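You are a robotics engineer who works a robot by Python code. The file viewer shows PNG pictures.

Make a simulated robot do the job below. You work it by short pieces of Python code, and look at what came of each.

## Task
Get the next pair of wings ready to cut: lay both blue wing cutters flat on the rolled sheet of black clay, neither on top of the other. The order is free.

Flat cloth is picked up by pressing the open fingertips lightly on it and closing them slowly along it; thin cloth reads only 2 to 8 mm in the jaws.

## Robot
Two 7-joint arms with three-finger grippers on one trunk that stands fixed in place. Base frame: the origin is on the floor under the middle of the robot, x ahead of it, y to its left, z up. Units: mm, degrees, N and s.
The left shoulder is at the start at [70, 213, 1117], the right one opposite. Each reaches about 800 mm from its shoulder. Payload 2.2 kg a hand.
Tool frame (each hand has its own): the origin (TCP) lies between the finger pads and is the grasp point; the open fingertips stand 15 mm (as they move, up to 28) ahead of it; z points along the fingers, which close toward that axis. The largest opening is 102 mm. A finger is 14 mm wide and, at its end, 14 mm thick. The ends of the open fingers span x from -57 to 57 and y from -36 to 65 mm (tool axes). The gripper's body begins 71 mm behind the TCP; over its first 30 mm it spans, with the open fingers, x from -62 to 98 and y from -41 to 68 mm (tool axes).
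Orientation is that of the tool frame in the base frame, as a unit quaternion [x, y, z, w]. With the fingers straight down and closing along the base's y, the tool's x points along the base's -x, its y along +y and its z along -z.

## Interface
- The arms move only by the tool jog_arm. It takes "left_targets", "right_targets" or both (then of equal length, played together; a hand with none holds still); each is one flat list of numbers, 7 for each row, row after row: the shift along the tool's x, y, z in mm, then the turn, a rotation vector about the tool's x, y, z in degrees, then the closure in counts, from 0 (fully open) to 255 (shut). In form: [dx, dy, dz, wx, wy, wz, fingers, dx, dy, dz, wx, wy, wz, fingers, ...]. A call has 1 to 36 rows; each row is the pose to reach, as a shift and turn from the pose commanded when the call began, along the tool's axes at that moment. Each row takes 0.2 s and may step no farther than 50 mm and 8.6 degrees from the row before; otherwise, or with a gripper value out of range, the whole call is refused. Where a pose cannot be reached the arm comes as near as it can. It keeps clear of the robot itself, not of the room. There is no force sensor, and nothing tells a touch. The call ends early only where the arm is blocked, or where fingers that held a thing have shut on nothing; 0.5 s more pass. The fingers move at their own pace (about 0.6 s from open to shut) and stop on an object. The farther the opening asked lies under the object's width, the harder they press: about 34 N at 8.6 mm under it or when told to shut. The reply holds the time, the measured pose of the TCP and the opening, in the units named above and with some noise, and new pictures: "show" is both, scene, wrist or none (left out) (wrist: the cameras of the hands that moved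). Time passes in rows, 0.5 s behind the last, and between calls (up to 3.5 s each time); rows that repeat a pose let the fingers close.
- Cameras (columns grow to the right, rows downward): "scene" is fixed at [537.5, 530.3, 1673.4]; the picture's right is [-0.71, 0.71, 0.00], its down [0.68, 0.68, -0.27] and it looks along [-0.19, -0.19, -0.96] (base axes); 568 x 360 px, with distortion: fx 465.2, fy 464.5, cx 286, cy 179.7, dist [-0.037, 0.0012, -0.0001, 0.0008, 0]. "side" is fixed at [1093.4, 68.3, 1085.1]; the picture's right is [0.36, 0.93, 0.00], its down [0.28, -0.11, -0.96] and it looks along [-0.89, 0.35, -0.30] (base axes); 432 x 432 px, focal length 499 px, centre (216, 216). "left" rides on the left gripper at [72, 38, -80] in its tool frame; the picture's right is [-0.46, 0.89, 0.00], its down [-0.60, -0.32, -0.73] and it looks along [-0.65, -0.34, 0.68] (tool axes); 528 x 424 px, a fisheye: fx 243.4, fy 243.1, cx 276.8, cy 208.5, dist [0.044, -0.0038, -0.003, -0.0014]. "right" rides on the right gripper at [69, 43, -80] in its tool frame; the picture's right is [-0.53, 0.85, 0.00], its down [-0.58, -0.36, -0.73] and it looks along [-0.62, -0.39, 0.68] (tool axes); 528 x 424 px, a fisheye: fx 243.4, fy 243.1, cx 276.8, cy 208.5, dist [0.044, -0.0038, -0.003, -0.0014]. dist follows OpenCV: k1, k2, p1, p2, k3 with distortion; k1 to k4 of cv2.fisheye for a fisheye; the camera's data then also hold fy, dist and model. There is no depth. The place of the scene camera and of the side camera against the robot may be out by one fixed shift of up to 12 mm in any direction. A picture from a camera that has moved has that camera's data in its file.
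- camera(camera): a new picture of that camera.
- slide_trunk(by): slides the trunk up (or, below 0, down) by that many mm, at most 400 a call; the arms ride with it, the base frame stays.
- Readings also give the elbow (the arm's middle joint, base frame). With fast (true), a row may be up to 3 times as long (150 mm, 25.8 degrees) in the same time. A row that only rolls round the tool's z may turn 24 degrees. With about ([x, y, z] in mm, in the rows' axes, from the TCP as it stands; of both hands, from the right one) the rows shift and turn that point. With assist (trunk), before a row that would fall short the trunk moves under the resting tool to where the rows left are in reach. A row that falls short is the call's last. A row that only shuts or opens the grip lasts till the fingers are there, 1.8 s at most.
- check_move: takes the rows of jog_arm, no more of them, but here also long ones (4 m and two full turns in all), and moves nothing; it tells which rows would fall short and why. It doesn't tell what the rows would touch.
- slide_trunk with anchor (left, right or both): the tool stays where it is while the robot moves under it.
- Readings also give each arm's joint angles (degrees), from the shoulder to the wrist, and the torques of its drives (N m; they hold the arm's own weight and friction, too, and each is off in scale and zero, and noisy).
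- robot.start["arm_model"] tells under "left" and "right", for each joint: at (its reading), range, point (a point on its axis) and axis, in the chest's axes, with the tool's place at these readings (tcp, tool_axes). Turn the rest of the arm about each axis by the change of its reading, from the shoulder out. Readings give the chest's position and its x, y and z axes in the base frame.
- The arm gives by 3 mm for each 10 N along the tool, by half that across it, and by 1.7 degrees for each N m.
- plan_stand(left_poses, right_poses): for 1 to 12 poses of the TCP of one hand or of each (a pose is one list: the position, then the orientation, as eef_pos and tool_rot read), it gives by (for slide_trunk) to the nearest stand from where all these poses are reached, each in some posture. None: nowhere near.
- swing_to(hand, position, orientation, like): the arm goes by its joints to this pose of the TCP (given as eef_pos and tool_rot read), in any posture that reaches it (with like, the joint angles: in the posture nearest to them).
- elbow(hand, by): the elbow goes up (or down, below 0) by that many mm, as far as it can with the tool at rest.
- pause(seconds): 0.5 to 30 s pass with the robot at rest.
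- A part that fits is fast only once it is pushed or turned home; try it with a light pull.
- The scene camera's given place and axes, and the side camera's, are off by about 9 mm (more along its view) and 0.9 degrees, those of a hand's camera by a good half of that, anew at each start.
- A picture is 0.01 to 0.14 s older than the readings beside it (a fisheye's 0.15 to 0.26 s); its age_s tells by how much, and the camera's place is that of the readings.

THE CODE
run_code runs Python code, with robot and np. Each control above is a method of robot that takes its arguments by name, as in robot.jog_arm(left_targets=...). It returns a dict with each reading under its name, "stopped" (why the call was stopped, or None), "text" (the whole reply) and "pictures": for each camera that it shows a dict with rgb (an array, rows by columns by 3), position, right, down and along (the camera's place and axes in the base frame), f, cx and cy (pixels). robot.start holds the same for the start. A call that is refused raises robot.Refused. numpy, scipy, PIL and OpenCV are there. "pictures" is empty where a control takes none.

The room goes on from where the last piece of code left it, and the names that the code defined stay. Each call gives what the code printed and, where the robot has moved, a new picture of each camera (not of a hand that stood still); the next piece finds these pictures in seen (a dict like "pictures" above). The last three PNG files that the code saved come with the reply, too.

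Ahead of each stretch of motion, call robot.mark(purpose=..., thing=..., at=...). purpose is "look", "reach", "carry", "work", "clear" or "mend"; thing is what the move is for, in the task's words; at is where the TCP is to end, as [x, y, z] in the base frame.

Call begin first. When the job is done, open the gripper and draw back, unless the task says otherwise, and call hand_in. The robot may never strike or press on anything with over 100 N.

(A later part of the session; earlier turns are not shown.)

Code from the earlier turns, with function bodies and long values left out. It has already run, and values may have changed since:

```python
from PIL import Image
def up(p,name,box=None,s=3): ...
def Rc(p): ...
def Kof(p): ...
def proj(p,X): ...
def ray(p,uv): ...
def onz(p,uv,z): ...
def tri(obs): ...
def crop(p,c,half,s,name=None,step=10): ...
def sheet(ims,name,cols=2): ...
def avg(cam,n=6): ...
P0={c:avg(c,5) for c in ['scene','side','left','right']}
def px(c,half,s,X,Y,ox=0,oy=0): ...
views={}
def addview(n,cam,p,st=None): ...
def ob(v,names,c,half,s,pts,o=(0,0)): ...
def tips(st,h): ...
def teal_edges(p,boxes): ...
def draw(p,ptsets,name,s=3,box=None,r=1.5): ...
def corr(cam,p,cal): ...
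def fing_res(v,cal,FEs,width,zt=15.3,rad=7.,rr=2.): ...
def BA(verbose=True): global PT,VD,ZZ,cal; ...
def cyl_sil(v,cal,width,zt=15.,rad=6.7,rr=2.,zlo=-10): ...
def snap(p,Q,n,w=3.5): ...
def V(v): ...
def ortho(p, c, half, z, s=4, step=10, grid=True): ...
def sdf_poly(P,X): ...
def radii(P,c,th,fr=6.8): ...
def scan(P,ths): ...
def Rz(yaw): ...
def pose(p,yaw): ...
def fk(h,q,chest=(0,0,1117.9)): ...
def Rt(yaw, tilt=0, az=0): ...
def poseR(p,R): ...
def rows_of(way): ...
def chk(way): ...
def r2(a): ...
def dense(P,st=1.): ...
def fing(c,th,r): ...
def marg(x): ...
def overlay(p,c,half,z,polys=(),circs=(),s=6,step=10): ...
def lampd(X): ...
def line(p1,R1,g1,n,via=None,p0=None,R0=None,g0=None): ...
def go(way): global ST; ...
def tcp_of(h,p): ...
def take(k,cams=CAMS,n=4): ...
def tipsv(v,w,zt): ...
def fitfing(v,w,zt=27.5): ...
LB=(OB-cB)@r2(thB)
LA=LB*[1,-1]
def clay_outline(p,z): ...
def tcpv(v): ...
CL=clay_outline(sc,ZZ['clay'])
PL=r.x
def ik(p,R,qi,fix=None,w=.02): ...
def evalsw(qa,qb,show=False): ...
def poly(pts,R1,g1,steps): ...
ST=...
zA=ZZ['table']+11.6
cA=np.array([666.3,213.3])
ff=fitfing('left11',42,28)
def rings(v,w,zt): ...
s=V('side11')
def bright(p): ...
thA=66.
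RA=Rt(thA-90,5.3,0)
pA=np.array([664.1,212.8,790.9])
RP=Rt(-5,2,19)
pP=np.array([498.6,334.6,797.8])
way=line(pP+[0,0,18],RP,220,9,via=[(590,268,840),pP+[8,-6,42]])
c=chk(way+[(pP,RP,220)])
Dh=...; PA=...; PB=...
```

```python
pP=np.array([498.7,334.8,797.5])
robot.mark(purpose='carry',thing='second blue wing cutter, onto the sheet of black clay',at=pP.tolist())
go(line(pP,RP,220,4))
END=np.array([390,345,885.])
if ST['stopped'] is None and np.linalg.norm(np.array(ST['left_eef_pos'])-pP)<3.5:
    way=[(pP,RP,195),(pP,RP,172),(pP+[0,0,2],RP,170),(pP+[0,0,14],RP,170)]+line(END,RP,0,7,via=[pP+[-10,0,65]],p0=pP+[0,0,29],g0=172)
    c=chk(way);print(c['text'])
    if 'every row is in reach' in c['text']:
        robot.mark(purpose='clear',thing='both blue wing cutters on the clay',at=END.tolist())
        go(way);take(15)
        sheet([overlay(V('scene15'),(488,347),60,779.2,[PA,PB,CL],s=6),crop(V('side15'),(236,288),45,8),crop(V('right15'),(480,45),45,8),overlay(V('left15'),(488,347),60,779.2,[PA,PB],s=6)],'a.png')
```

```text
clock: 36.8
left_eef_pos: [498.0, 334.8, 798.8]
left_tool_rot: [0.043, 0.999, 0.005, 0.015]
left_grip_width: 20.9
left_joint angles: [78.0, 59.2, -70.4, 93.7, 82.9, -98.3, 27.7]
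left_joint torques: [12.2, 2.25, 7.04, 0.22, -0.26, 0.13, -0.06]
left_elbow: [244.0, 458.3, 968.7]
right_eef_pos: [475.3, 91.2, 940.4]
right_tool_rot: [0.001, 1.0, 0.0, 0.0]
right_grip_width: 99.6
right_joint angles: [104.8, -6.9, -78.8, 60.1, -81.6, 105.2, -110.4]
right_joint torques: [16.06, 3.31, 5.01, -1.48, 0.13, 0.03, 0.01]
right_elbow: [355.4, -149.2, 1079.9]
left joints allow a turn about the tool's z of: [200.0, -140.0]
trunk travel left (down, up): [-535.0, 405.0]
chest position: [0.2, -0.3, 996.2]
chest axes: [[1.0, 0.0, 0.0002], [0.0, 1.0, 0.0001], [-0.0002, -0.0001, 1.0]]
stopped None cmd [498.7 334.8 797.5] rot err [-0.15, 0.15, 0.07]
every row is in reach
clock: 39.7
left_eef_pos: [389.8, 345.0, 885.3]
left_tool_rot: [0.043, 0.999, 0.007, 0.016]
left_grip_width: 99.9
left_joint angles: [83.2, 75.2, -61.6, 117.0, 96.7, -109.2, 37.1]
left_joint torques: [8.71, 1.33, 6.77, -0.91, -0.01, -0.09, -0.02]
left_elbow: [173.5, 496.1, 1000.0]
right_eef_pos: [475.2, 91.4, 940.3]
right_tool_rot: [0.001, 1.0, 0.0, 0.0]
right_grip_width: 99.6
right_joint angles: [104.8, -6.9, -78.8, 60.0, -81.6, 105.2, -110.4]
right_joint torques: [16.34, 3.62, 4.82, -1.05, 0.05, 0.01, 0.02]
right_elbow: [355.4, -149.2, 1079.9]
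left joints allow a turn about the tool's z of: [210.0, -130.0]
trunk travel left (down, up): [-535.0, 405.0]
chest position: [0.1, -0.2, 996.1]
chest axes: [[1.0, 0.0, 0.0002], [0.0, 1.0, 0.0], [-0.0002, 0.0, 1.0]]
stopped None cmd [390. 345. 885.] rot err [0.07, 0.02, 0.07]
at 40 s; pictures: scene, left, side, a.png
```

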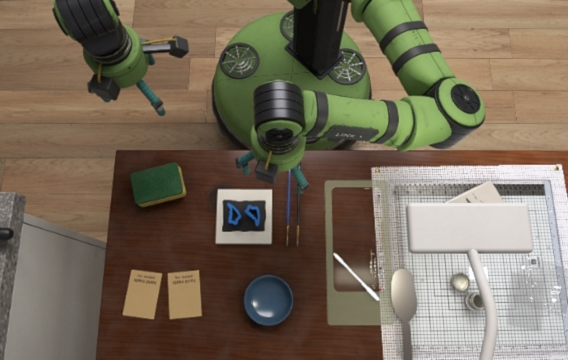

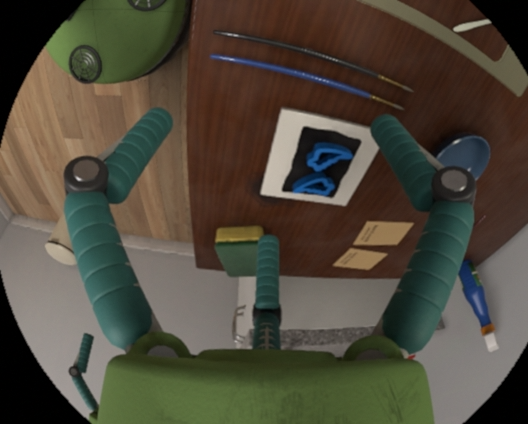

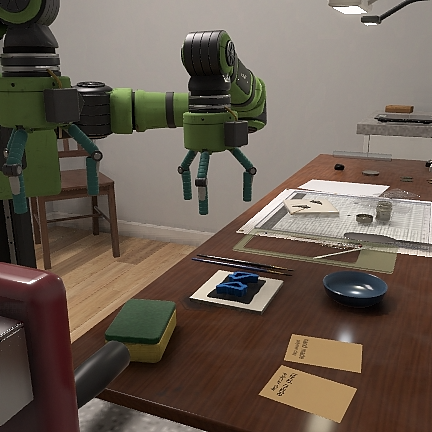

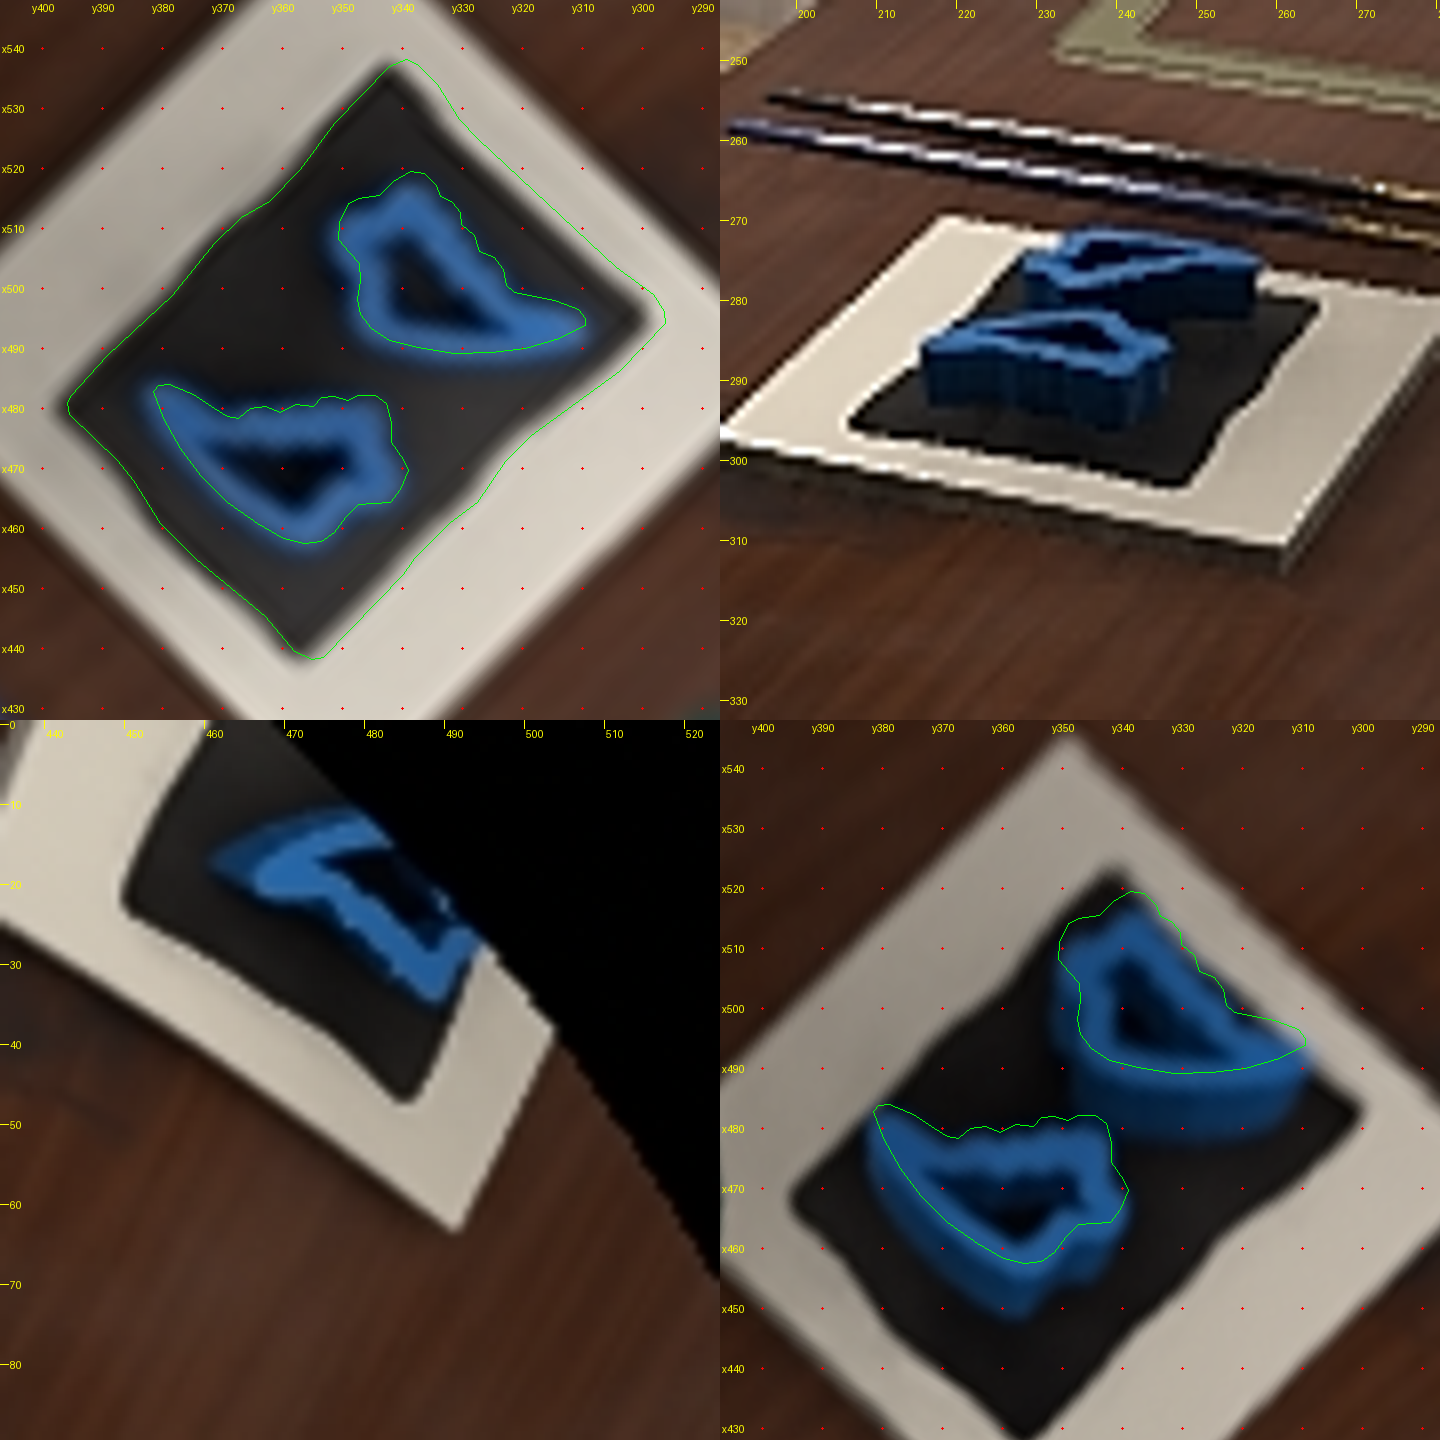

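```python
ims=[]
for c in ('scene','side'):
    a=P0[c]['rgb'];b=views[c+'15'][1]['rgb']
    ims+=[Image.fromarray(x) for x in (a,b,np.clip(np.abs(a.astype(int)-b)*3,0,255).astype(np.uint8))]
sheet(ims,'a.png',3)
```

```text
at 40 s; pictures: a.png
```

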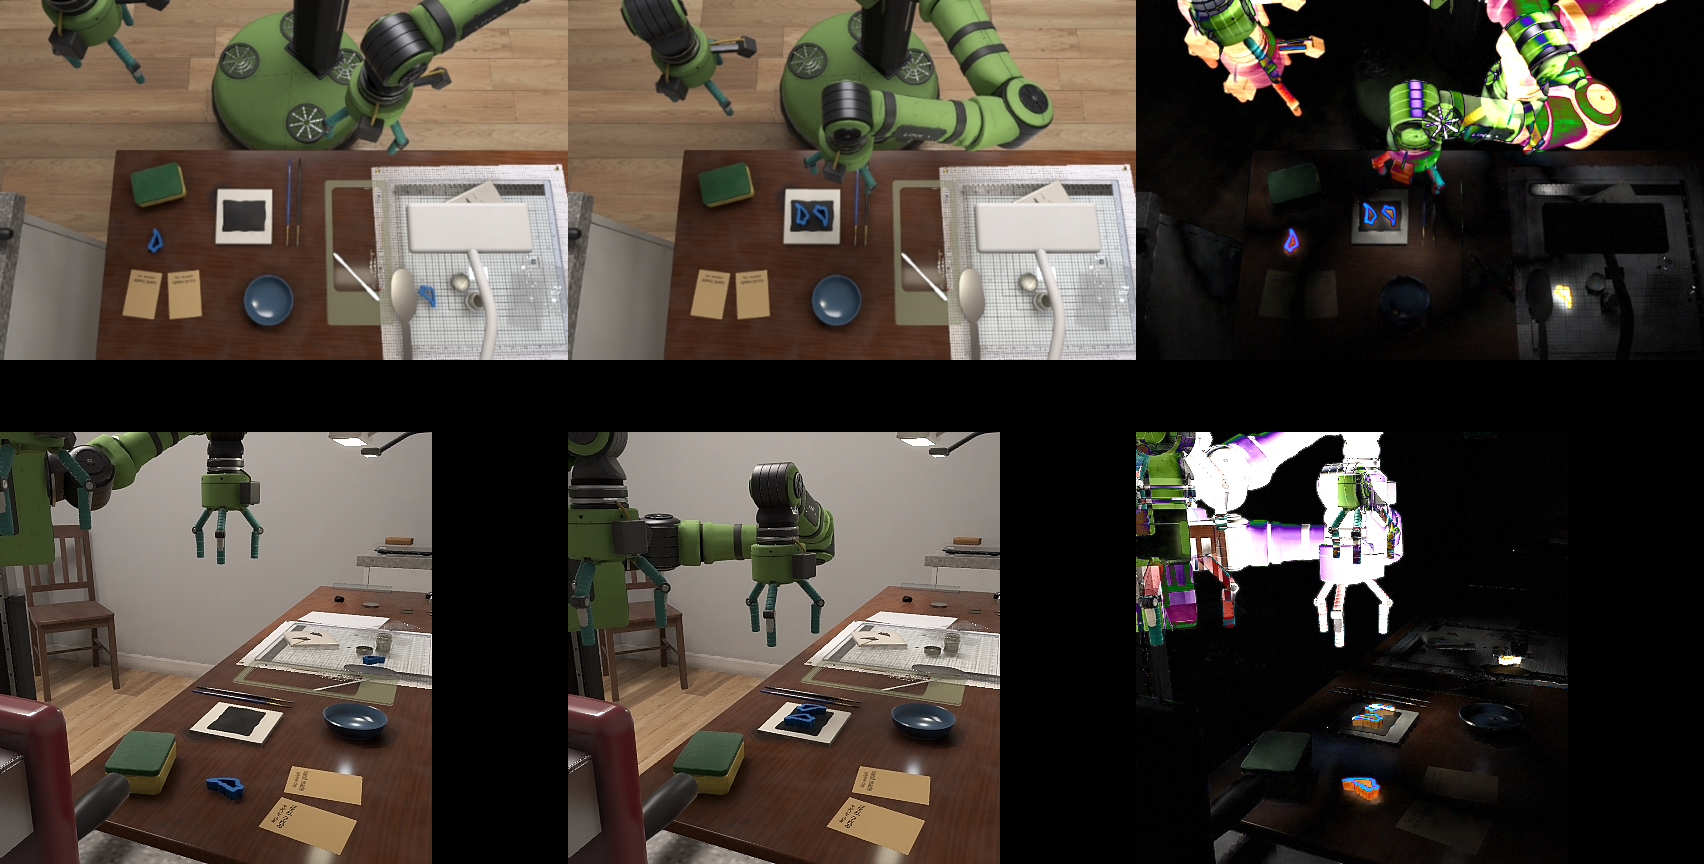

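Request:
hand_in()

```text
Handed in.
```

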